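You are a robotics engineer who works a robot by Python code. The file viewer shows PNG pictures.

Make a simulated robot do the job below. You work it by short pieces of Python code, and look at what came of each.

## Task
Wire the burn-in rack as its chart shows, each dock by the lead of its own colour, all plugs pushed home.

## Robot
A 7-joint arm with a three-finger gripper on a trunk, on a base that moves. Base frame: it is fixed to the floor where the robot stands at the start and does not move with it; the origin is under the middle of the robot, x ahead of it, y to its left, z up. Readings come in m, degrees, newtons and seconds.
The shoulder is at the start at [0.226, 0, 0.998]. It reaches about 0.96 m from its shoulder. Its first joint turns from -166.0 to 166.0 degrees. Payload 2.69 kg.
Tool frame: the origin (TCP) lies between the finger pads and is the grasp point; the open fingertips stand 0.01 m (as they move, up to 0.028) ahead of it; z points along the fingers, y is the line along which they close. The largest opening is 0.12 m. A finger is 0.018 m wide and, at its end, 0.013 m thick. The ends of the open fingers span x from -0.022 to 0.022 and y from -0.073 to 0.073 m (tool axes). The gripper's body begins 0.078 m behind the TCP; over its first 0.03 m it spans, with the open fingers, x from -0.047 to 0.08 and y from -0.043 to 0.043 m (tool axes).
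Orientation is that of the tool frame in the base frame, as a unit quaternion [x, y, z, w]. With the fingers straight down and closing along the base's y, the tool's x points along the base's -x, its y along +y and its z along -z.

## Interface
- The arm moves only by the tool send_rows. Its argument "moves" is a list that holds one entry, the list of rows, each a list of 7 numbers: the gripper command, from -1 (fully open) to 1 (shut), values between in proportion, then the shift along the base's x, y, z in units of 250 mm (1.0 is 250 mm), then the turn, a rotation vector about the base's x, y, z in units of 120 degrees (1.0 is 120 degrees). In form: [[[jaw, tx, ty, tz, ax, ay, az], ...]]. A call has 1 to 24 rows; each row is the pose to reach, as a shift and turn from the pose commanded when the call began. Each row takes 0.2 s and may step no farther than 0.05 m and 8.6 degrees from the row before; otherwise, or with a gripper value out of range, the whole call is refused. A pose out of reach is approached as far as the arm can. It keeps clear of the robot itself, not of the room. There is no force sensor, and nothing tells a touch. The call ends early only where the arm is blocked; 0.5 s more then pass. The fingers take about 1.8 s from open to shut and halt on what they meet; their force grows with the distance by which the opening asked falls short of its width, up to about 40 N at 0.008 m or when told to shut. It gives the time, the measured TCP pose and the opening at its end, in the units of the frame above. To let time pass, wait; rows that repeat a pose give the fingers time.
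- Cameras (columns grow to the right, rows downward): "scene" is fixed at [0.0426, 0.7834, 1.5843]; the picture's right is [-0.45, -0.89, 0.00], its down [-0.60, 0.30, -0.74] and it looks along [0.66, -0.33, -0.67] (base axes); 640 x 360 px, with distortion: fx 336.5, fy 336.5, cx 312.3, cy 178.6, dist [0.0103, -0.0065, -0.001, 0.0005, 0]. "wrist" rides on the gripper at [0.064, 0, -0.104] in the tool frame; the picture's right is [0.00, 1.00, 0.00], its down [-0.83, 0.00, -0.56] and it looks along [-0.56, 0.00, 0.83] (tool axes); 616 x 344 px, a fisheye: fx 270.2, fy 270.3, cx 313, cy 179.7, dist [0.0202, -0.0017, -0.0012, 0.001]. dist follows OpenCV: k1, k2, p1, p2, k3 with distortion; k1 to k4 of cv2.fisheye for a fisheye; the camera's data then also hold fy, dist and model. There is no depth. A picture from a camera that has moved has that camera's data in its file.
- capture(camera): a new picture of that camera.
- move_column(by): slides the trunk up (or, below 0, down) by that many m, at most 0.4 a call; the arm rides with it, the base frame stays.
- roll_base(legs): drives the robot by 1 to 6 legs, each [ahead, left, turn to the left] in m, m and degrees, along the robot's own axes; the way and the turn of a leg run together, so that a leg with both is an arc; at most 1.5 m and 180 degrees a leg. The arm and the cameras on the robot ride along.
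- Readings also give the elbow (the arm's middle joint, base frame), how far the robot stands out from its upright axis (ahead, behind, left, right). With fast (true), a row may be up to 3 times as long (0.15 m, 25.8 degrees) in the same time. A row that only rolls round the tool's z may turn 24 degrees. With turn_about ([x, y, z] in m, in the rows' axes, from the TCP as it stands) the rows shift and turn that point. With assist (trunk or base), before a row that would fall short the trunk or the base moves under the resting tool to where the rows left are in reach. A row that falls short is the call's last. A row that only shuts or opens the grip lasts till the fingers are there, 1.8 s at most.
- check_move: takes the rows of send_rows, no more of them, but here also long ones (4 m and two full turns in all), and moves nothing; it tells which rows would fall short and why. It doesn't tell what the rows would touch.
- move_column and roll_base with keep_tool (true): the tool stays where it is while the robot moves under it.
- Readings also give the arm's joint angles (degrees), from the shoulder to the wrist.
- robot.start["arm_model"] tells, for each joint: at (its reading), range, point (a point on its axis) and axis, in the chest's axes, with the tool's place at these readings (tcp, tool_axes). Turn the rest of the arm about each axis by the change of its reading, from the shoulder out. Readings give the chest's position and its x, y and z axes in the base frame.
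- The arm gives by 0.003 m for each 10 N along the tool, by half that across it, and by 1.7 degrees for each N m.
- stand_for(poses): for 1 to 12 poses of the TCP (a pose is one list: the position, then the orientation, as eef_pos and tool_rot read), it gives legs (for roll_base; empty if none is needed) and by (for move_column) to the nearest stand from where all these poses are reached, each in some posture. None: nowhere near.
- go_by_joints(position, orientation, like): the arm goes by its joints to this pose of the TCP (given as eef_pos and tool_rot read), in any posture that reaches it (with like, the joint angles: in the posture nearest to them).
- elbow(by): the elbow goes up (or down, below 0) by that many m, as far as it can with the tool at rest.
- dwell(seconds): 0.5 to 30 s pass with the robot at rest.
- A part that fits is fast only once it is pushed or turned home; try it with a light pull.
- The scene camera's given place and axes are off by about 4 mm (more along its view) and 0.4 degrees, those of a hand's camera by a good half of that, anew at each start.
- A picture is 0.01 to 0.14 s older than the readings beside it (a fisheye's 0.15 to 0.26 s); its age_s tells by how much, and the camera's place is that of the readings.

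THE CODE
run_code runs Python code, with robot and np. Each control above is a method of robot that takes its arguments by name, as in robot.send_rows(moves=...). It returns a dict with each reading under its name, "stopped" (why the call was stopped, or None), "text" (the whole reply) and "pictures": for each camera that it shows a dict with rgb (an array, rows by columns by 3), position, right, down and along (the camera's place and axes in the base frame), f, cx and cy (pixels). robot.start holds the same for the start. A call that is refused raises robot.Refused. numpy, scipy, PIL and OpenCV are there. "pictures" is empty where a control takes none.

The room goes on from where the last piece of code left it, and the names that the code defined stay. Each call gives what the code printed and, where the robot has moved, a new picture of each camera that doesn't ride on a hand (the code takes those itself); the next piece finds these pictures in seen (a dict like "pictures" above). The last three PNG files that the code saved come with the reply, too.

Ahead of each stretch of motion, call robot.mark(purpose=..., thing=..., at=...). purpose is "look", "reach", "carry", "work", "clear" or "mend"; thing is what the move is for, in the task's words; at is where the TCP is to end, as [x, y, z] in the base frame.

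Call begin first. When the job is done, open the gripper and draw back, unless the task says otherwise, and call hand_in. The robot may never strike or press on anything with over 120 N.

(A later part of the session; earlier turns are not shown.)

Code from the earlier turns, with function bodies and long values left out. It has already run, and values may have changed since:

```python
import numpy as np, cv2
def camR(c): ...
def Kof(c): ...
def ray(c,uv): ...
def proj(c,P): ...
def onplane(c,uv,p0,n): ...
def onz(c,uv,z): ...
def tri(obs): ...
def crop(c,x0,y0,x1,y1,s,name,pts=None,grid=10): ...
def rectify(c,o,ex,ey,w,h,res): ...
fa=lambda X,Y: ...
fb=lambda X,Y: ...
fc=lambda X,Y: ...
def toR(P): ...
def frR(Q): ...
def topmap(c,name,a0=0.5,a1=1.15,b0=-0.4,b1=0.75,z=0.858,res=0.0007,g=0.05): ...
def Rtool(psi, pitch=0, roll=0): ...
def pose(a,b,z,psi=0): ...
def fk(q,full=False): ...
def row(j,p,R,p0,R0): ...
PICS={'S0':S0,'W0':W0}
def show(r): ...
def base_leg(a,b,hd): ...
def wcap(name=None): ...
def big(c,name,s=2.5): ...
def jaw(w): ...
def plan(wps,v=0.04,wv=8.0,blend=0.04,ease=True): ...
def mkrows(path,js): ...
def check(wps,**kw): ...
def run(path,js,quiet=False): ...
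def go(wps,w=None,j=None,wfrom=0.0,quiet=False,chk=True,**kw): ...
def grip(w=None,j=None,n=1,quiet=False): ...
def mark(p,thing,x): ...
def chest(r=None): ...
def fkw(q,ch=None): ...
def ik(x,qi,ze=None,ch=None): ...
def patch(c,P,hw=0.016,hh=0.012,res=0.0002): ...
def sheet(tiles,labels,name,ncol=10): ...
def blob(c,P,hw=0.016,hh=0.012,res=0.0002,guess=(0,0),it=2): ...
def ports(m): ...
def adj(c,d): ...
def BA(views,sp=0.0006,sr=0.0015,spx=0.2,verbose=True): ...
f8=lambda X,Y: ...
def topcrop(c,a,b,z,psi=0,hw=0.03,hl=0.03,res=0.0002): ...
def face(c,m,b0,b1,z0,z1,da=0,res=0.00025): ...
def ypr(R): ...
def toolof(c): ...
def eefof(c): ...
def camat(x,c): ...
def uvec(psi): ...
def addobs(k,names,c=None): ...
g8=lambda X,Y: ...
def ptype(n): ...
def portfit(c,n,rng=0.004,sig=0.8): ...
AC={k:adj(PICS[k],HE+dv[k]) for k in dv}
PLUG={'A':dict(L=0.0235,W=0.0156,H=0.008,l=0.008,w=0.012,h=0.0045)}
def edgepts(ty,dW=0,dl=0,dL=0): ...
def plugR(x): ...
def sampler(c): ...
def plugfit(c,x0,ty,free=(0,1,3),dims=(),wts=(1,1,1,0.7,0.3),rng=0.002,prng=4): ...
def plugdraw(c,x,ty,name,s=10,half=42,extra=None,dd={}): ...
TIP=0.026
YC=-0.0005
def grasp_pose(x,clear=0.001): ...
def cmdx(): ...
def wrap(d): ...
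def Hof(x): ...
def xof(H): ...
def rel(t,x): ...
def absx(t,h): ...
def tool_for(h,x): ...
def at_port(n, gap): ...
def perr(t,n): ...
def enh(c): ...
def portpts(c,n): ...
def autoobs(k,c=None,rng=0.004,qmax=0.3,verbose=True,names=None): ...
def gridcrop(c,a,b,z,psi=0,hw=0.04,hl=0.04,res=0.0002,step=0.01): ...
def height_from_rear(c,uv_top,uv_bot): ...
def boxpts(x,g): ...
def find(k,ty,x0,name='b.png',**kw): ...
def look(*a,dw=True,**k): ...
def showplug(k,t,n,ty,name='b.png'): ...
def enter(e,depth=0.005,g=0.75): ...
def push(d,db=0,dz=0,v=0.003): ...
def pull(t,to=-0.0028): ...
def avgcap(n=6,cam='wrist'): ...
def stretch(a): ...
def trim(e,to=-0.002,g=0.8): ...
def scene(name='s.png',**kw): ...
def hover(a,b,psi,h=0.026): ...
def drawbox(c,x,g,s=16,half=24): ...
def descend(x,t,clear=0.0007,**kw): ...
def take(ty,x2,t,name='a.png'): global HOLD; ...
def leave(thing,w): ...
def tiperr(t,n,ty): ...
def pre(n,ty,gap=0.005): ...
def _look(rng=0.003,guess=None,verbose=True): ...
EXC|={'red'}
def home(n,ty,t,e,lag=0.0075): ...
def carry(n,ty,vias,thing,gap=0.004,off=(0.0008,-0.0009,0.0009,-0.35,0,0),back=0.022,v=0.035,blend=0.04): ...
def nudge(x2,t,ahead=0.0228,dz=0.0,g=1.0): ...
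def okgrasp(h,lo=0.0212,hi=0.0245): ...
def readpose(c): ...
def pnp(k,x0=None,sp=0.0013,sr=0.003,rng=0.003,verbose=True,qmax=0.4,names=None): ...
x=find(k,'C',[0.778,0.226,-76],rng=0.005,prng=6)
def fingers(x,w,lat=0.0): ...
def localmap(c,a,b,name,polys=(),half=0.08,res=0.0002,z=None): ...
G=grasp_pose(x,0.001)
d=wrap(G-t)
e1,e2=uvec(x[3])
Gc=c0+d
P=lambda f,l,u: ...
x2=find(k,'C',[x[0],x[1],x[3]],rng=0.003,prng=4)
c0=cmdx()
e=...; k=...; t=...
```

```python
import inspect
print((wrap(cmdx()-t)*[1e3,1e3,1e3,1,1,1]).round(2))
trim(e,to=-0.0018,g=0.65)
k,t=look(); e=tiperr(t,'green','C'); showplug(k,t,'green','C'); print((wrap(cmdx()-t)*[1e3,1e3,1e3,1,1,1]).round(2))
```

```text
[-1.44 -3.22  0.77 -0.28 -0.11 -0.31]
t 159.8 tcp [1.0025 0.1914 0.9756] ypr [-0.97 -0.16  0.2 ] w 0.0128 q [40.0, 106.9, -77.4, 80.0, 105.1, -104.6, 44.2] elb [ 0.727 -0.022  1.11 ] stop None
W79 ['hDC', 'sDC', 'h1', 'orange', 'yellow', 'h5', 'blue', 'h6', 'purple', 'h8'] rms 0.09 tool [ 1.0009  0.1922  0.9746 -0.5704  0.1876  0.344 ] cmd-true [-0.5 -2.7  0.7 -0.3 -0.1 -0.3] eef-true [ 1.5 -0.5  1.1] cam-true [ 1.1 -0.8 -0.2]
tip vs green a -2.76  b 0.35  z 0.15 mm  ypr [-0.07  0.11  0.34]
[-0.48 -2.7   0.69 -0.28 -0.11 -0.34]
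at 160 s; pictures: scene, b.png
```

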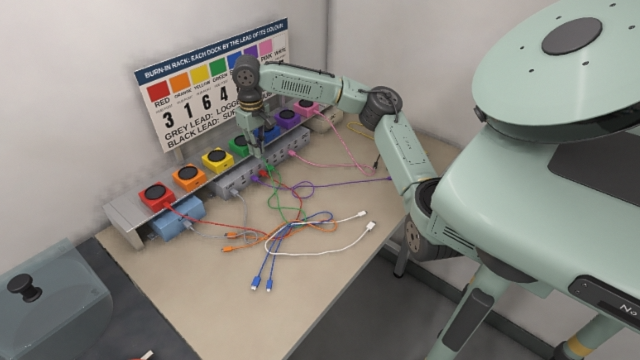

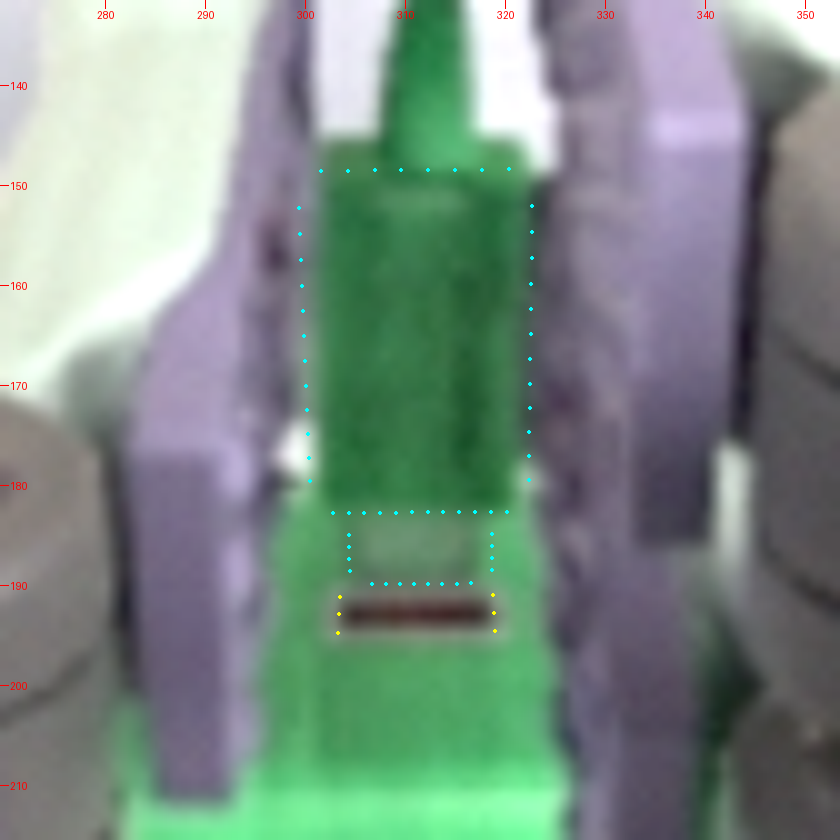

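```python
enter(e,depth=0.003,g=0.0)
k,t=look(); e=tiperr(t,'green','C'); showplug(k,t,'green','C'); print((wrap(cmdx()-t)*[1e3,1e3,1e3,1,1,1]).round(2))
```

```text
t 161.0 tcp [1.0056 0.1888 0.975 ] ypr [-0.97 -0.04  0.22] w 0.0021 q [39.7, 107.4, -78.5, 78.8, 105.5, -104.0, 43.3] elb [ 0.725 -0.021  1.115] stop None
W80 ['hDC', 'sDC', 'h1', 'orange', 'yellow', 'h5', 'blue', 'h6', 'purple', 'h8'] rms 0.11 tool [ 1.0057  0.1904  0.9738 -0.5548  0.1607  0.3271] cmd-true [ 0.5 -0.9  1.4 -0.3 -0.1 -0.3] eef-true [-0.1 -1.6  1.2] cam-true [-0.1 -1.2  0.4]
tip vs green a 2.00  b -1.43  z -0.59 mm  ypr [-0.06  0.09  0.33]
[ 0.51 -0.92  1.41 -0.29 -0.08 -0.33]
at 162 s; pictures: scene, b.png
```

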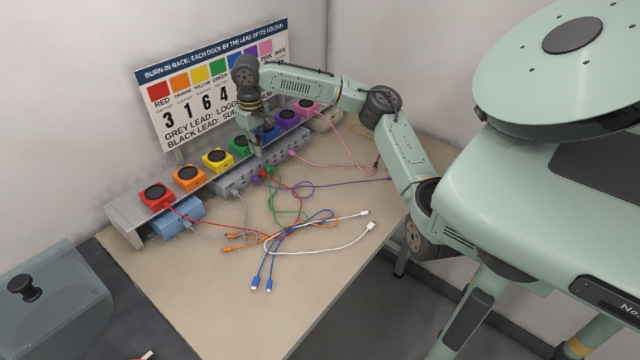

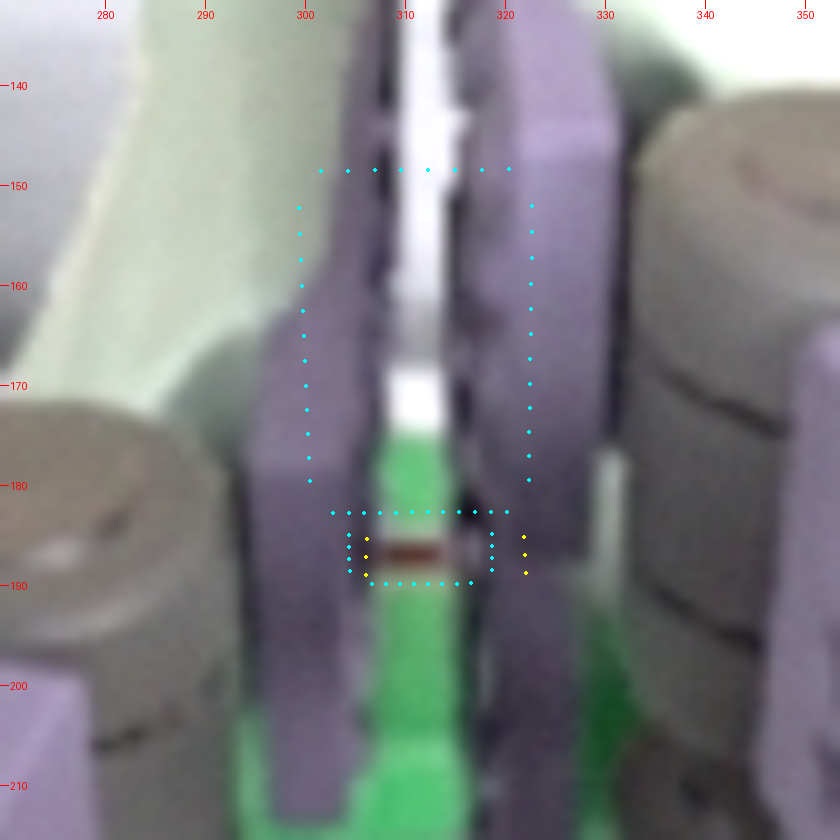

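```python
EXC.discard('green')
big(PICS[k],'a.png')
S=scene('s.png',a0=0.56,a1=1.06,b0=-0.05,b1=0.52,res=0.0005,g=0.05)
crop(S,200,120,380,300,6,'c.png',grid=20)
```

```text
at 162 s; pictures: a.png, s.png, c.png
```

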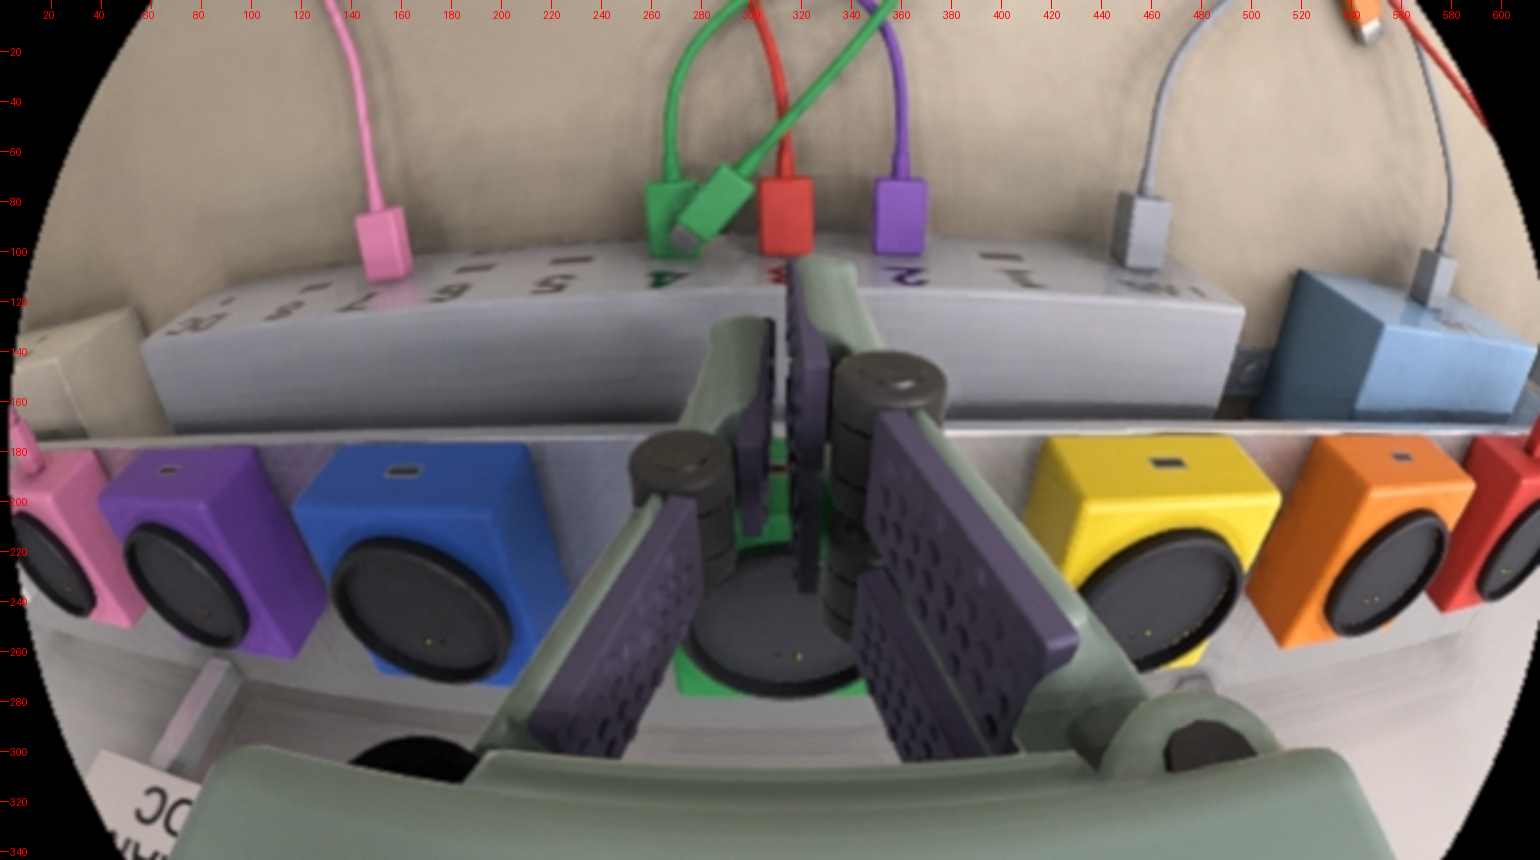

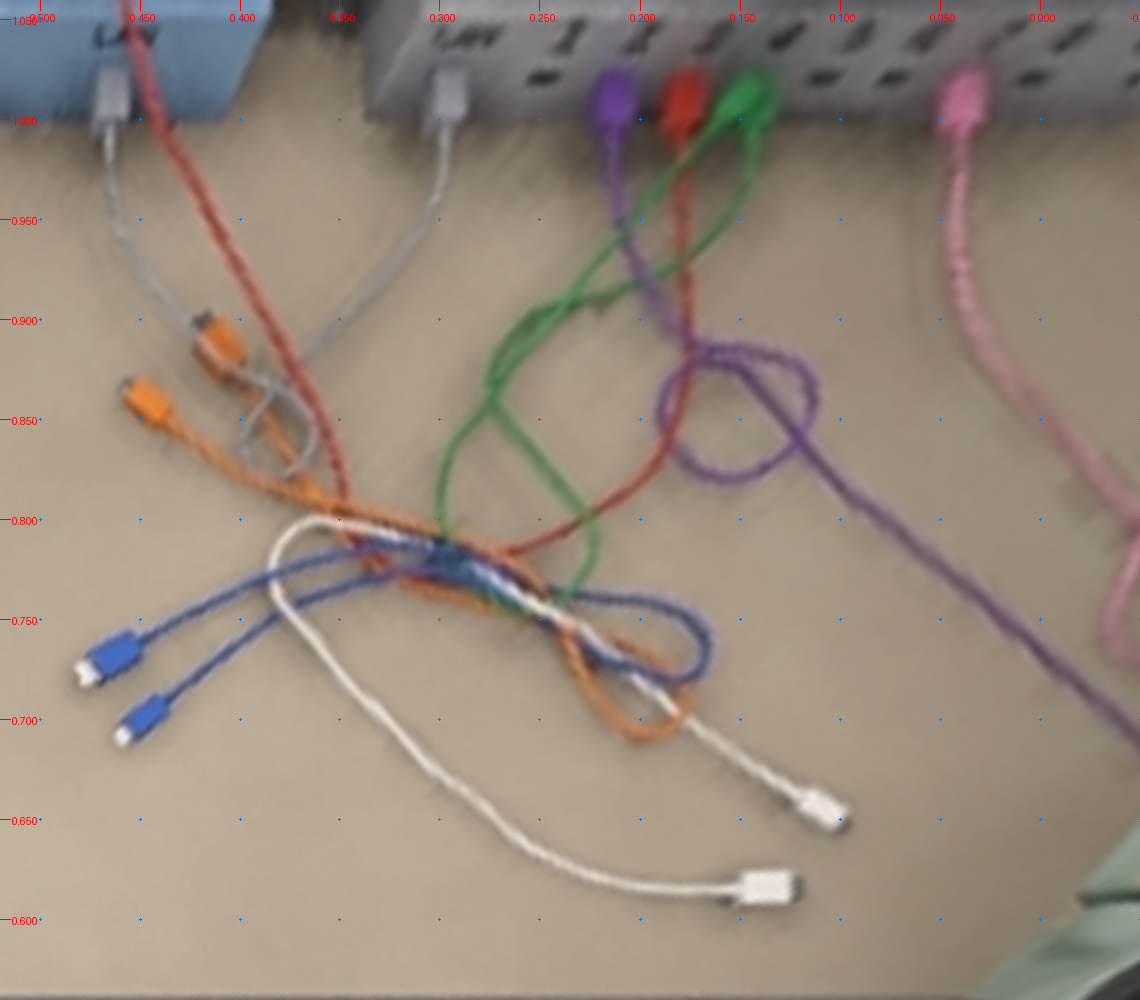

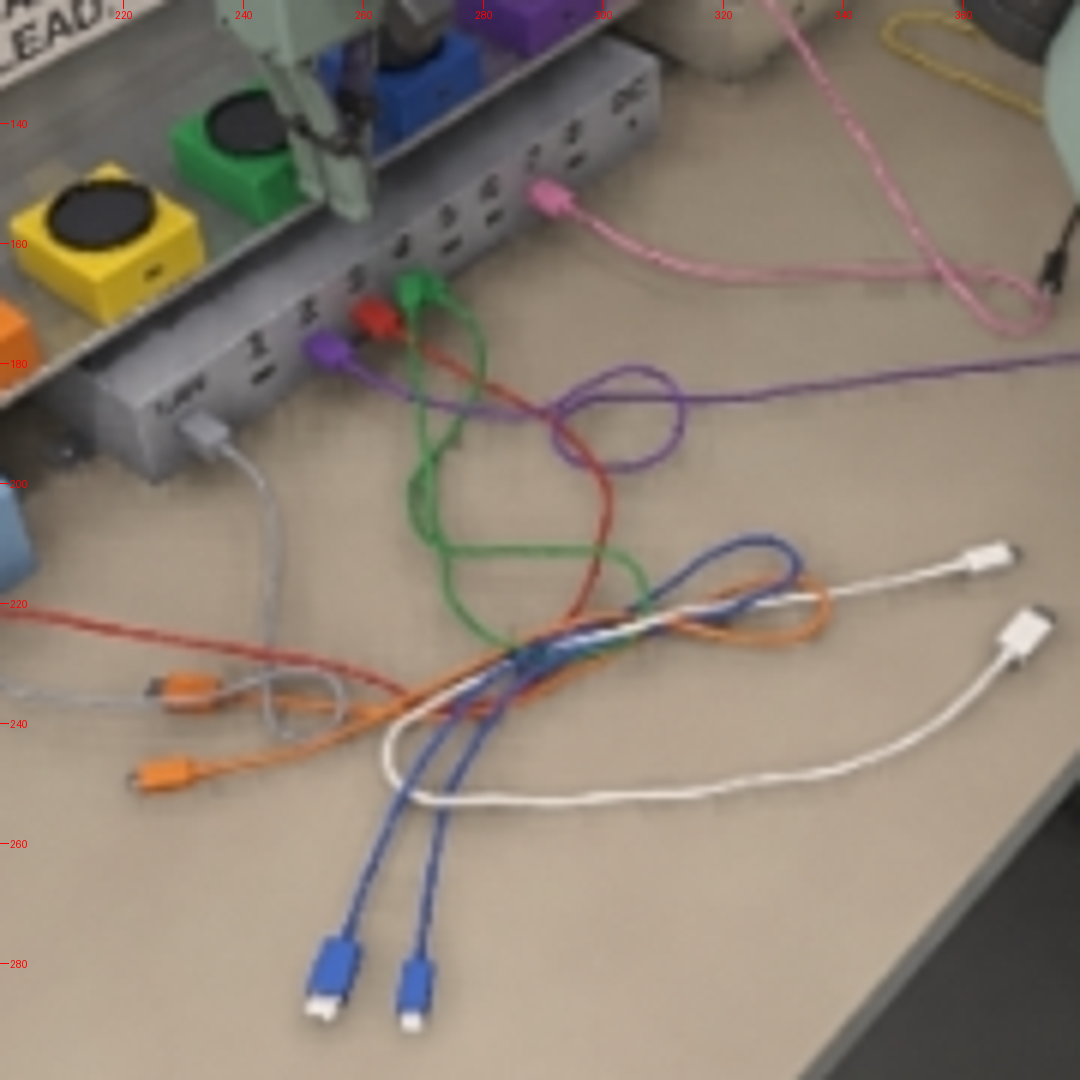

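```python
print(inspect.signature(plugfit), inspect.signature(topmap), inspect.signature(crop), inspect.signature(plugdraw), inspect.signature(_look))
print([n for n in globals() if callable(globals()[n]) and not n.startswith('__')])
crop(enh(AC[k]),240,0,380,120,8,'a.png',grid=10)
print(YC,TIP)
```

```text
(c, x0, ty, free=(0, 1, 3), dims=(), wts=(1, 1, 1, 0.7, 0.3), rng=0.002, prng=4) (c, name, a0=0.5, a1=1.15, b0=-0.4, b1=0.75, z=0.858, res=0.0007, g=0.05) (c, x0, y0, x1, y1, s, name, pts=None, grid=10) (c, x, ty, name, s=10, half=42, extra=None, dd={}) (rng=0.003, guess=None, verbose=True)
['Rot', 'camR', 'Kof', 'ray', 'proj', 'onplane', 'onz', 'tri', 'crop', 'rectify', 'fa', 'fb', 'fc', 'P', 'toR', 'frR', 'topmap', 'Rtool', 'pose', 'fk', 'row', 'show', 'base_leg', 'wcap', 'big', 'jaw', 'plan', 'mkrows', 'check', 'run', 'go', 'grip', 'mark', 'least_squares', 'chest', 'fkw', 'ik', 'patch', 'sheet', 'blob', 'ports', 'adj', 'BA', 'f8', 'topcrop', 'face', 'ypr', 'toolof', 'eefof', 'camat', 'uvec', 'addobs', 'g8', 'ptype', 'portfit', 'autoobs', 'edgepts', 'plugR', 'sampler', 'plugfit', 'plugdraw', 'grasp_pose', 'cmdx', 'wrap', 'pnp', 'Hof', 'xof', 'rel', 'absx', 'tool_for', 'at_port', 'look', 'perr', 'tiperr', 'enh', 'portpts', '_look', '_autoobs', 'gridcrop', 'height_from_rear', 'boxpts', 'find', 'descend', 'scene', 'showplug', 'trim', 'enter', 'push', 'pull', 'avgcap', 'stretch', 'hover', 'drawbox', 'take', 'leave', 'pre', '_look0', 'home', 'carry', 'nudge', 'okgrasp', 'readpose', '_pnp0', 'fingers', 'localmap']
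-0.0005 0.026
at 162 s; pictures: a.png
```

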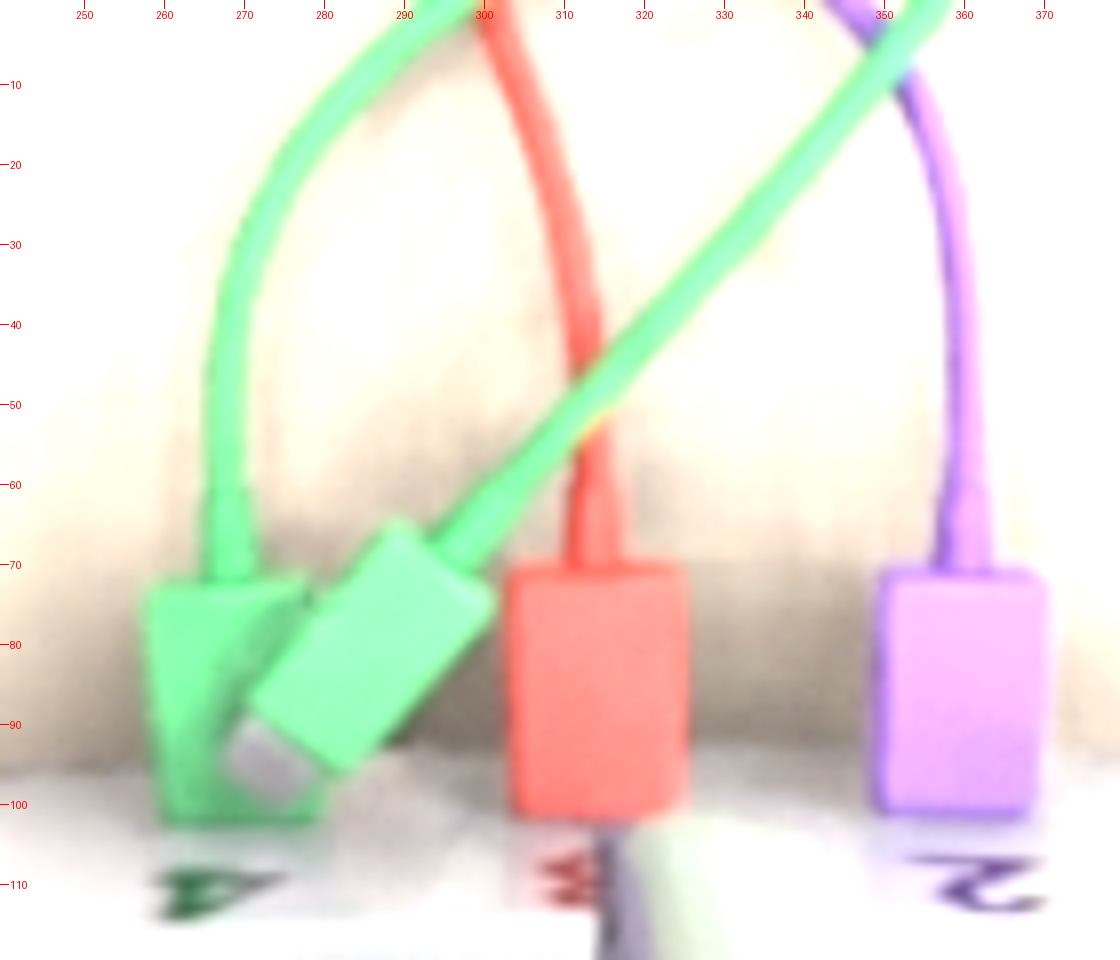

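```python
c=AC[k]
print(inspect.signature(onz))
for z in (0.884,0.887):
    pts=[toR(onz(c,u,v,z)) for u,v in [(270.5,87),(283,96),(301.5,74.5),(289,64)]]
    print(z,np.round(pts,4), [round(1e3*np.linalg.norm(pts[i]-pts[(i+1)%4]),1) for i in range(4)])
for (u,v,z) in [(295.5,69,0.882),(312.5,50,0.879),(330,29,0.875),(351,5.5,0.868)]:
    print(toR(onz(c,u,v,z)).round(4))
print('hub top edge', [toR(onz(c,u,v,z)).round(4) for u,v,z in [(380,118,0.90),(380,118,0.897),(380,118,0.903)]])
localmap(c,0.95,0.2,'b.png',half=0.07,z=0.88,res=0.00015)
```

```text
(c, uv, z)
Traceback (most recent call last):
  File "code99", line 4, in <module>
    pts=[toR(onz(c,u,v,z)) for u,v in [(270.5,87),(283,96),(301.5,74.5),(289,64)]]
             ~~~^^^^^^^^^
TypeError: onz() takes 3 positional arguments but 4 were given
at 162 s; pictures: none, as the robot has not moved
```

```python
c=AC[k]
for z in (0.884,0.887):
    pts=[toR(onz(c,(u,v),z)) for u,v in [(270.5,87),(283,96),(301.5,74.5),(289,64)]]
    print(z,np.round(pts,4), [round(1e3*np.linalg.norm(pts[i]-pts[(i+1)%4]),1) for i in range(4)])
for (u,v,z) in [(295.5,69,0.882),(312.5,50,0.879),(330,29,0.875),(351,5.5,0.868)]:
    print(toR(onz(c,(u,v),z)).round(4))
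print('hub top edge', [toR(onz(c,(u,v),z)).round(4) for u,v,z in [(380,118,0.90),(380,118,0.897),(380,118,0.903)]])
print('green A corners',[toR(onz(c,(u,v),0.8803)).round(4) for u,v in [(257.5,72.5),(259.5,102.5),(280,102.5),(278,72)]])
localmap(c,0.95,0.2,'b.png',half=0.07,z=0.88,res=0.00015)
```

```text
0.884 [[[0.9898 0.1601 0.884 ]]

 [[0.9971 0.1689 0.884 ]]

 [[0.9812 0.1829 0.884 ]]

 [[0.9732 0.1743 0.884 ]]] [np.float64(11.4), np.float64(21.2), np.float64(11.7), np.float64(21.8)]
0.887 [[[0.9891 0.1606 0.887 ]]

 [[0.9962 0.1693 0.887 ]]

 [[0.9806 0.1831 0.887 ]]

 [[0.9727 0.1746 0.887 ]]] [np.float64(11.2), np.float64(20.9), np.float64(11.5), np.float64(21.5)]
[[0.9774 0.1787 0.882 ]]
[[0.9641 0.191  0.879 ]]
[[0.9489 0.2036 0.875 ]]
[[0.9308 0.2192 0.868 ]]
hub top edge [array([[1.0086, 0.2383, 0.9   ]]), array([[1.0097, 0.2391, 0.897 ]]), array([[1.0075, 0.2375, 0.903 ]])]
green A corners [array([[0.9791, 0.1506, 0.8803]]), array([[1.0026, 0.1502, 0.8803]]), array([[1.0032, 0.166 , 0.8803]]), array([[0.9795, 0.1658, 0.8803]])]
at 162 s; pictures: b.png
```

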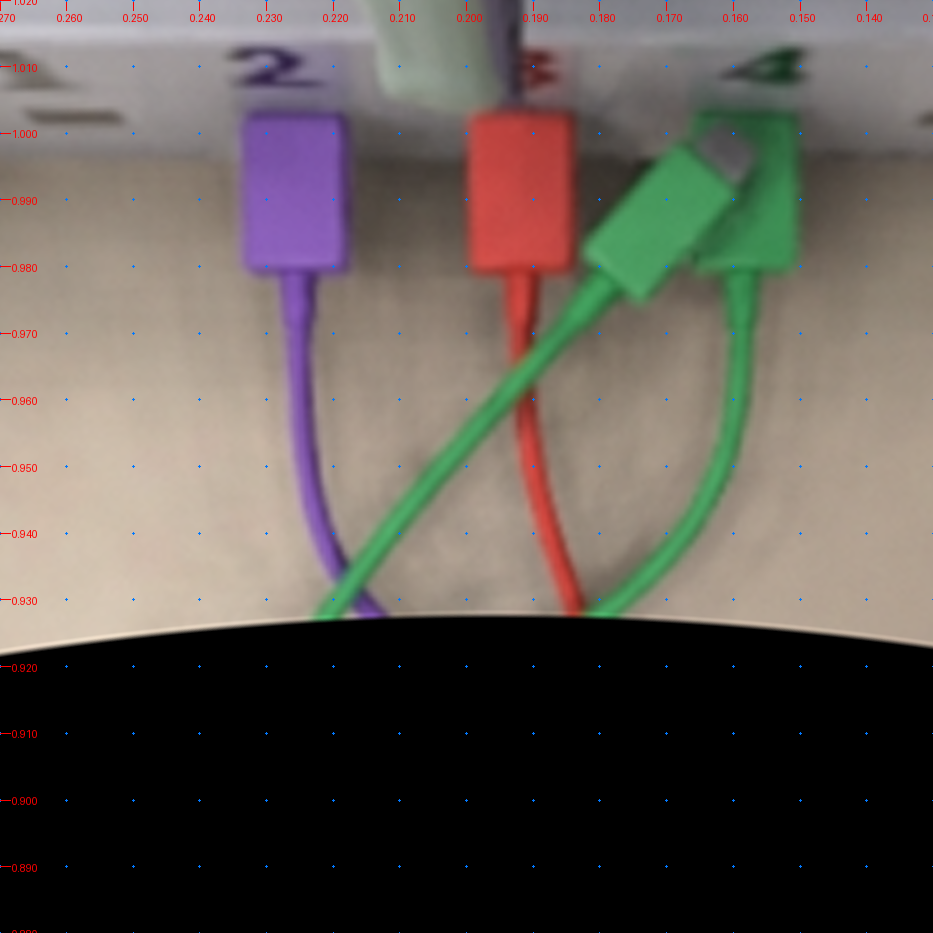

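```python
print('shelf edge',[toR(onz(c,(380,170),z)).round(4) for z in (0.93,0.935)])
kfall=k
xp=np.array([0.9927,0.165,0.8836,-41,0,0]); e1,e2=uvec(-41)
G=np.r_[xp[:2]-0.0238*e1[:2],0.8803+TIP+0.0008,-41,0,0]
Hh=G+np.r_[-0.008*e1[:2],0.016,0,0,0]+[0.0008,-0.0009,0.0009,0,0,0]
mark('mend','green lead, small plug',G)
go([[0.972,0.188,0.968,-18,0,0],Hh+[-0.001,0,0.012,0,0,0],Hh],w=0.0185,v=0.02,blend=0.015)
k,t=look(); big(PICS[k],'a.png')
x,_=plugfit(AC[k],xp,'C'); print(x.round(4),(rel(t,x)*[1e3,1e3,1e3,1,1,1]).round(2)); plugdraw(AC[k],x,'C','b.png')
x0,_=plugfit(AC[kfall],xp,'C'); print(x0.round(4))
```

```text
shelf edge [array([[1.0335, 0.2343, 0.93  ]]), array([[1.0304, 0.2329, 0.935 ]])]
t 163.3 tcp [0.9676 0.1855 0.9214] ypr [-41.06  -0.13  -0.1 ] w 0.0178 q [46.7, 106.8, -82.4, 92.6, 107.2, -96.6, 88.4] elb [ 0.702 -0.054  1.104] stop None
W81 ['hDC', 'h1', 'yellow'] rms 0.01 tool [  0.9675   0.185    0.9208 -40.3677   0.125    0.0426] cmd-true [ 2.   0.   3.2 -0.6 -0.1 -0. ] eef-true [0.1 0.5 0.9] cam-true [2.  0.3 1. ]
[  0.9929   0.1644   0.8836 -41.9736   0.       0.    ] [ 32.64   0.75 -37.3   -1.61  -0.12  -0.05]
[  0.9931   0.1645   0.8836 -42.4243   0.       0.    ]
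at 164 s; pictures: scene, a.png, b.png
```

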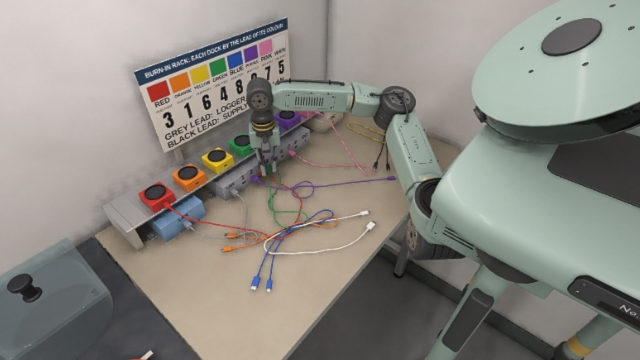

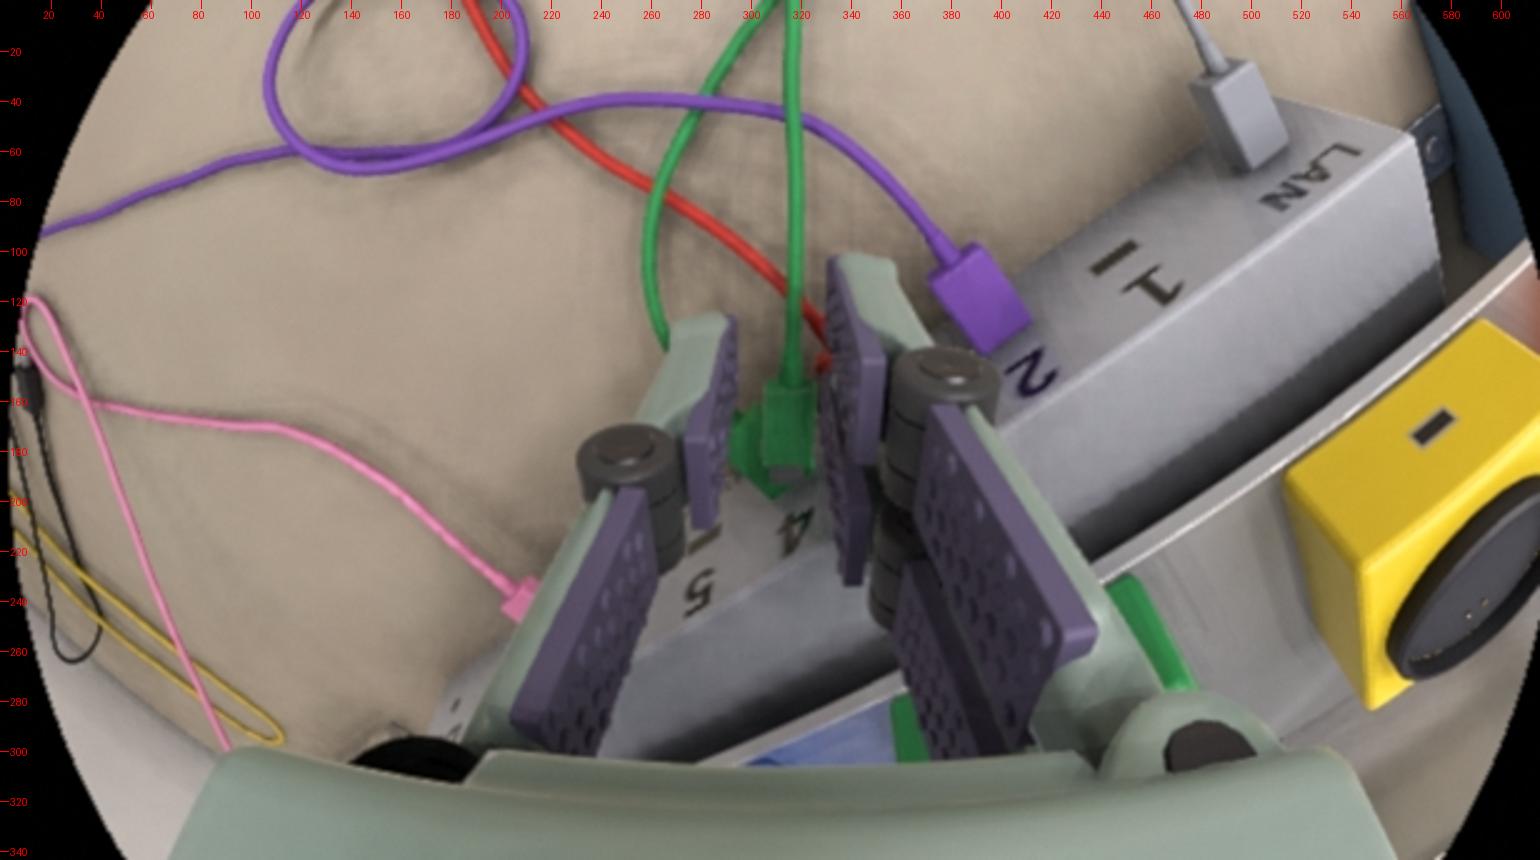

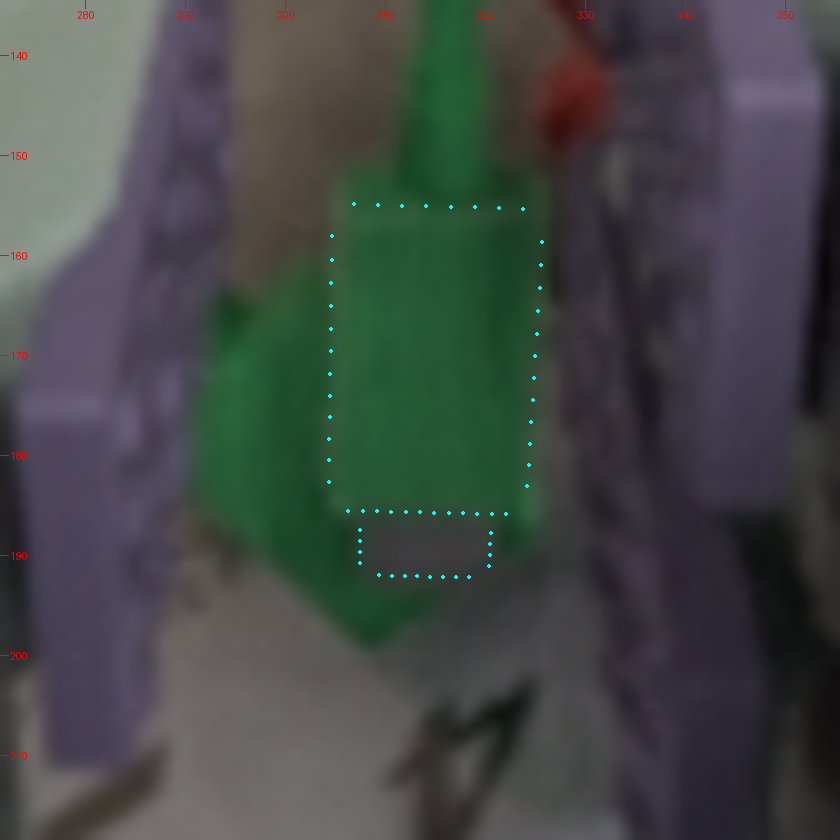

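```python
x=np.array([0.993,0.1645,0.8836,-42.1,0,0]); h=rel(t,x); e1,e2=uvec(t[3]); c0=cmdx()
lat=(h[1]+0.0003)*e2[:2]*0.8
p1=c0+np.r_[lat+0.001*e1[:2],-0.009,-1.0,0,0]
p2=c0+np.r_[lat+0.003*e1[:2],0.9092-c0[2],-1.0,0,0]
p3=c0+np.r_[lat+(h[0]-0.0245)*e1[:2],0.9092-c0[2],-1.0,0,0]
go([p1,p2,p3],v=0.006,blend=0.003)
k,t=look(); big(PICS[k],'a.png')
x2,_=plugfit(AC[k],x,'C'); print(x2.round(4),(rel(t,x2)*[1e3,1e3,1e3,1,1,1]).round(2)); plugdraw(AC[k],x2,'C','b.png')
```

```text
t 165.0 tcp [0.9758 0.1804 0.9105] ypr [-41.87   0.09  -0.13] w 0.0176 q [46.4, 105.6, -83.4, 91.6, 105.9, -96.1, 88.2] elb [ 0.704 -0.055  1.096] stop None
W82 ['hDC', 'h1', 'yellow'] rms 0.01 tool [  0.9749   0.1798   0.9087 -41.3285   0.1292   0.0843] cmd-true [ 1.4  0.7  0.5 -0.7 -0.1 -0.1] eef-true [0.8 0.5 1.7] cam-true [-0.3  0.7  1.5]
[  0.993    0.1641   0.8836 -42.6481   0.       0.    ] [ 23.88   0.18 -25.14  -1.32  -0.13  -0.09]
at 166 s; pictures: scene, a.png, b.png
```

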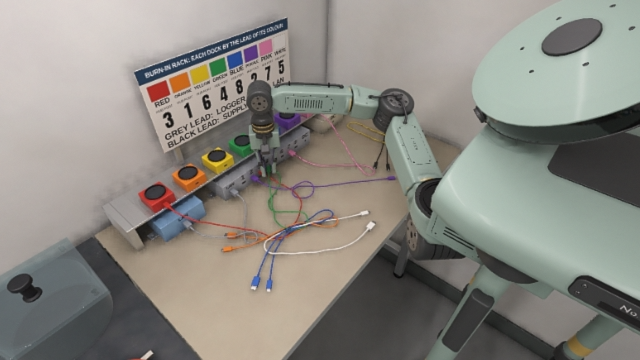

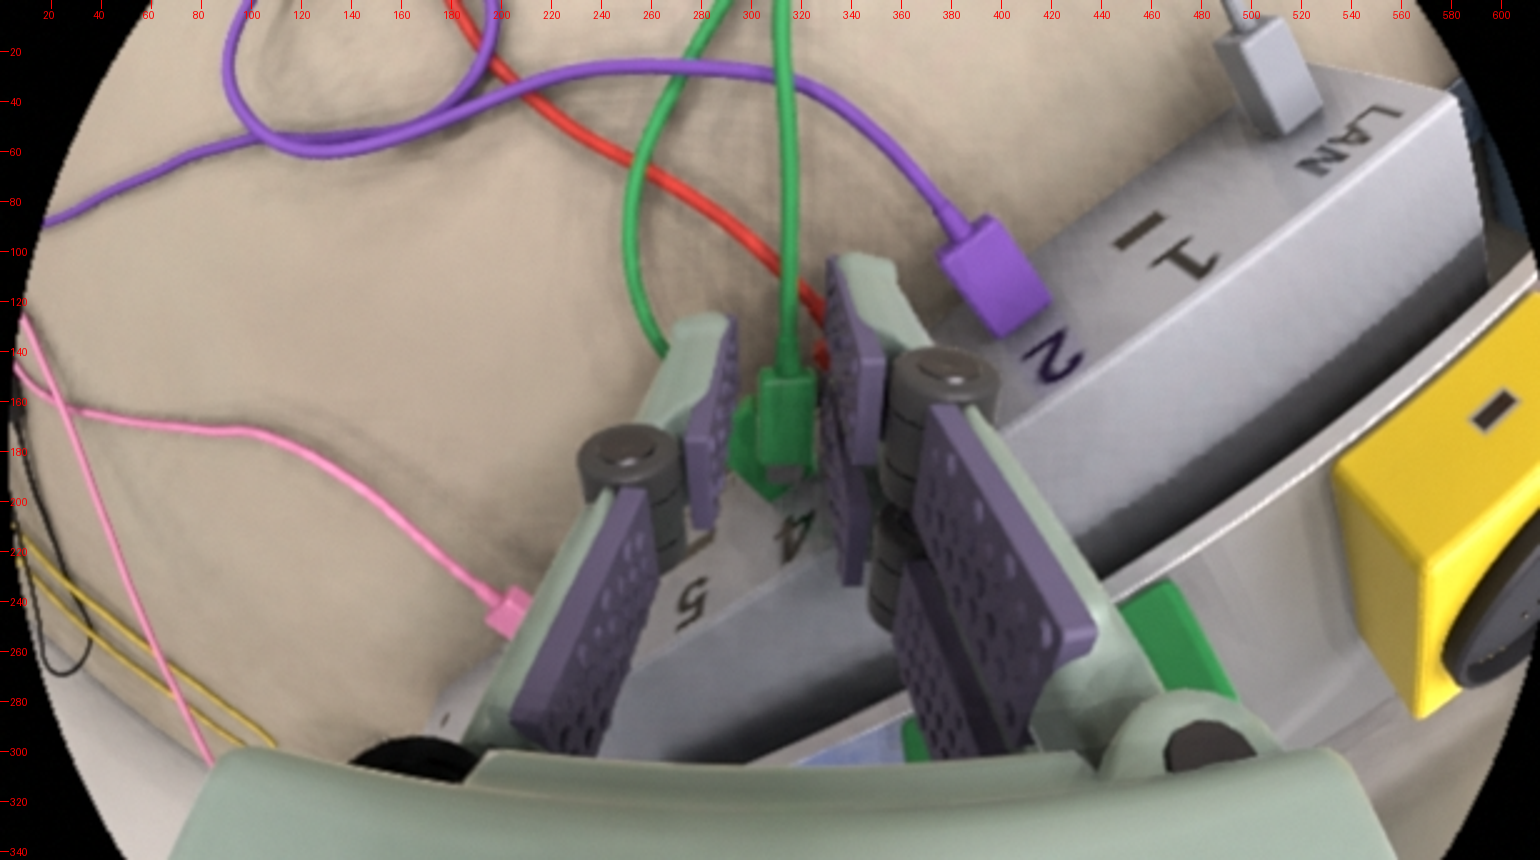

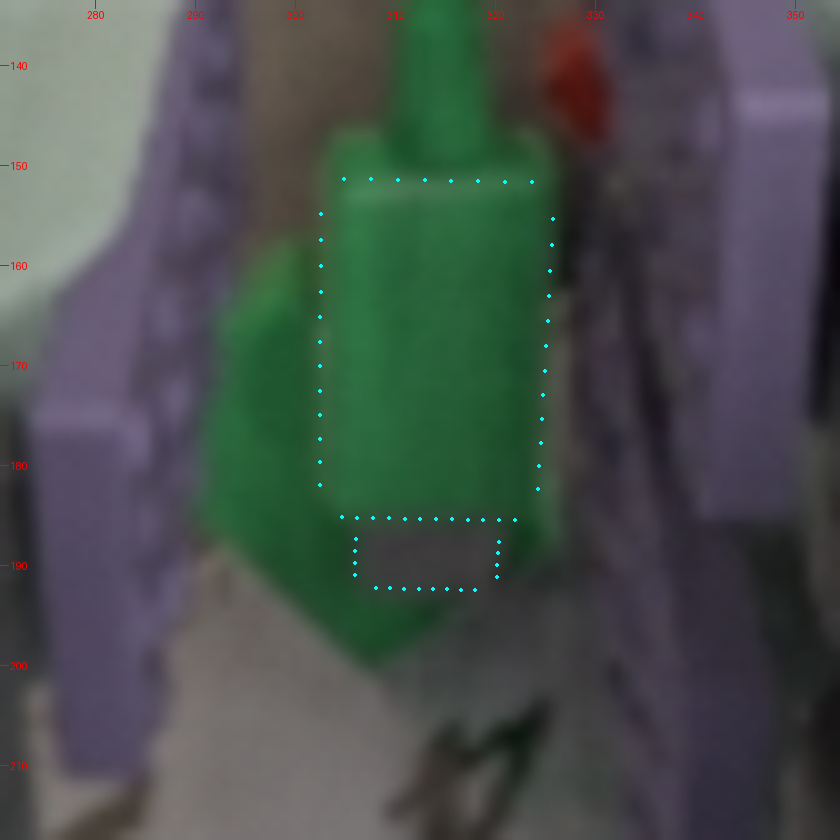

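```python
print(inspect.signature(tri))
def tri2(obs):
    A=np.zeros((3,3));b=np.zeros(3); rs=[]
    for c,uv in obs:
        o=np.array(c['position']); d=np.array(ray(c,uv)).reshape(3); d/=np.linalg.norm(d); M=np.eye(3)-np.outer(d,d); A+=M; b+=M@o; rs.append((M,o))
    p=np.linalg.solve(A,b); return toR(p).reshape(3), [round(1e3*np.linalg.norm(M@(p-o)),2) for M,o in rs]
A0,A1,A2=AC[kfall],AC['W81'],AC['W82']
print('gA corner',tri2([(A0,(259.5,102.7)),(A1,(308.5,199.5)),(A2,(307.6,200.2))]))
print('front mid',tri2([(A0,(276.7,91.5)),(A1,(314,185.7)),(A2,(313.3,185.3))]))
print('rear mid',tri2([(A0,(294.8,69.6)),(A1,(315.3,156)),(A2,(314.3,152.4))]))
# fits with other heights / pitches
for z in (0.882,0.8836,0.885):
  for pit in (0,-5):
    r=[plugfit(c,[0.993,0.1643,z,-42.3,pit,0],'C')[0] for c in (A0,A1,A2)]
    print(z,pit,[(q[:2]*1e3).round(1).tolist() for q in r])
crop(A0,255,55,315,110,16,'a.png',grid=5)
```

```text
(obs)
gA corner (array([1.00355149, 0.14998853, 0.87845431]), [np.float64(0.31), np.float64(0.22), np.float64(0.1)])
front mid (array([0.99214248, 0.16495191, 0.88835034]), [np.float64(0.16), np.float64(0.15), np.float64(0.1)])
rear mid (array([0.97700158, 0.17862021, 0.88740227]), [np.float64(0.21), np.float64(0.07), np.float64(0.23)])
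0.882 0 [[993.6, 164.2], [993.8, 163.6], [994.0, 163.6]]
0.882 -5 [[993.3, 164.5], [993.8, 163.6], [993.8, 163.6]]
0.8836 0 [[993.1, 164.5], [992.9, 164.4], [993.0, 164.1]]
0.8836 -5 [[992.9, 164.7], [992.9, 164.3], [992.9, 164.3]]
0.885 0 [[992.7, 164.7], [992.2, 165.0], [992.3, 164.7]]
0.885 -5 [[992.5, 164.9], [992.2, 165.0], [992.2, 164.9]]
at 166 s; pictures: a.png
```

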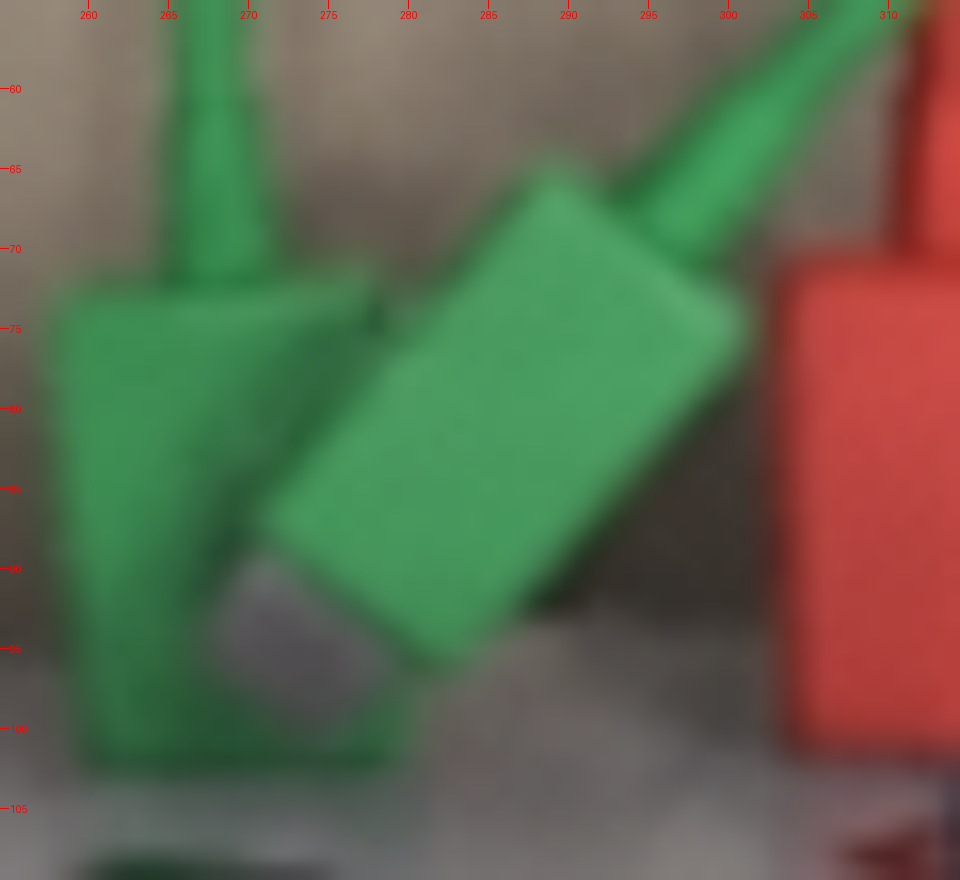

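```python
e1,e2=uvec(t[3])
go([cmdx()+np.r_[0.0006*e1[:2],-0.0018,0,0,0]],v=0.003,ease=False,chk=False)
k,t=look()
x2,_=plugfit(AC[k],[0.9927,0.1645,0.8842,-42.3,-3.5,0],'C'); print(x2.round(4),(rel(t,x2)*[1e3,1e3,1e3,1,1,1]).round(2)); plugdraw(AC[k],x2,'C','b.png')
```

```text
t 166.0 tcp [0.9745 0.1788 0.9098] ypr [-41.65  -0.13  -0.09] w 0.0176 q [46.6, 105.5, -83.4, 91.7, 105.7, -96.0, 88.1] elb [ 0.705 -0.056  1.098] stop None
W83 ['h1', 'yellow'] rms 0.01 tool [  0.9748   0.179    0.9077 -41.4419   0.2133   0.0829] cmd-true [ 2.   1.  -0.3 -0.6 -0.2 -0.1] eef-true [-0.1 -0.3  1.9] cam-true [0.2 0.2 1.3]
[  0.9923   0.1646   0.8842 -42.5535  -3.5      0.    ] [ 22.63   0.77 -23.55  -1.12  -3.71  -0.09]
at 167 s; pictures: scene, b.png
```

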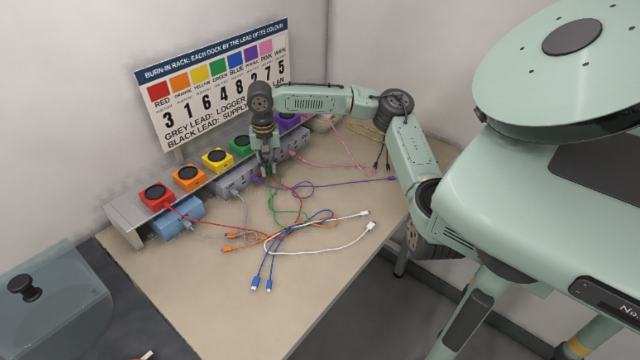

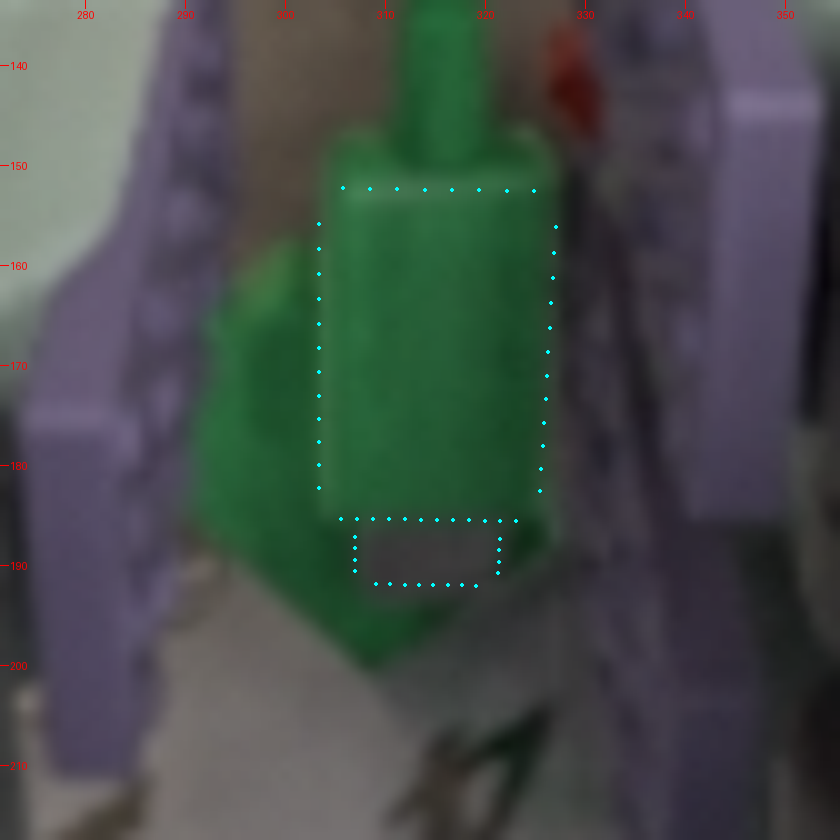

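```python
grip(w=0.0148)
k,t=look()
x2,_=plugfit(AC[k],[0.9927,0.1645,0.8842,-42.3,-3.5,0],'C'); print(x2.round(4),(rel(t,x2)*[1e3,1e3,1e3,1,1,1]).round(2)); plugdraw(AC[k],x2,'C','b.png')
```

```text
t 167.1 tcp [0.9769 0.1796 0.9088] ypr [-41.65  -0.11   0.02] w 0.0143 q [46.5, 105.4, -83.4, 91.6, 105.6, -95.9, 87.8] elb [ 0.705 -0.056  1.098] stop None
W84 ['hDC', 'h1', 'yellow'] rms 0.02 tool [  0.976    0.1784   0.907  -41.2398   0.1601   0.0671] cmd-true [ 0.8  1.7  0.4 -0.8 -0.2 -0.1] eef-true [0.9 1.3 1.8] cam-true [0.2 0.  0.7]
[  0.9914   0.1633   0.8842 -42.4677  -3.5      0.    ] [ 21.47  -1.15 -22.87  -1.23  -3.66  -0.07]
at 168 s; pictures: scene, b.png
```

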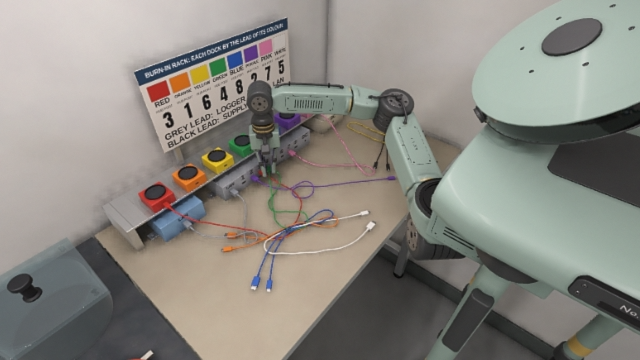

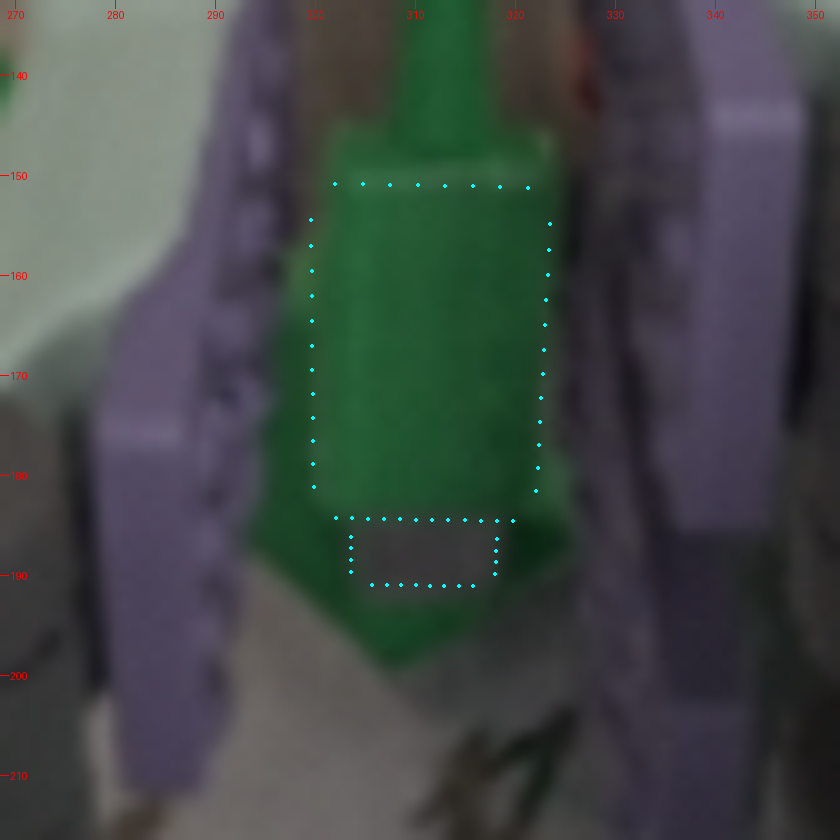

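```python
e1,e2=uvec(t[3])
go([cmdx()+np.r_[-0.0011*e1[:2]-0.0005*e2[:2],-0.0002,0,0,0]],v=0.003,ease=False,chk=False)
grip(w=PLUG['C']['W']-0.0095)
k,t=look()
x3,_=plugfit(AC[k],[0.9918,0.1640,0.8842,t[3]-1,-3.5,0],'C',rng=0.001,prng=0); print(x3.round(4),(rel(t,x3)*[1e3,1e3,1e3,1,1,1]).round(2)); plugdraw(enh(AC[k]),x3,'C','b.png')
print('size-based dz mm %.2f'%(1e3*(plugfit(AC[k],x3,'C',free=(0,1,2,3),rng=0)[0]-x3)[2]))
```

```text
t 170.3 tcp [0.9772 0.1793 0.9072] ypr [-41.65  -0.11   0.02] w 0.0143 q [46.5, 105.4, -83.5, 91.6, 105.6, -95.9, 88.0] elb [ 0.703 -0.056  1.098] stop None
t 171.1 tcp [0.9772 0.1795 0.9072] ypr [-41.76  -0.02  -0.11] w 0.0132 q [46.5, 105.4, -83.5, 91.6, 105.6, -95.9, 88.0] elb [ 0.703 -0.056  1.098] stop None
W85 ['h1', 'yellow'] rms 0.00 tool [  0.9759   0.1786   0.9062 -41.4326   0.1457   0.0106] cmd-true [-0.3  1.8  1.  -0.6 -0.1 -0. ] eef-true [1.3 0.8 1. ] cam-true [1.1 0.4 0.1]
[  0.9916   0.1632   0.8842 -42.45    -3.5      0.    ] [ 21.89  -1.15 -22.03  -1.02  -3.65  -0.01]
size-based dz mm 4.95
at 172 s; pictures: scene, b.png
```

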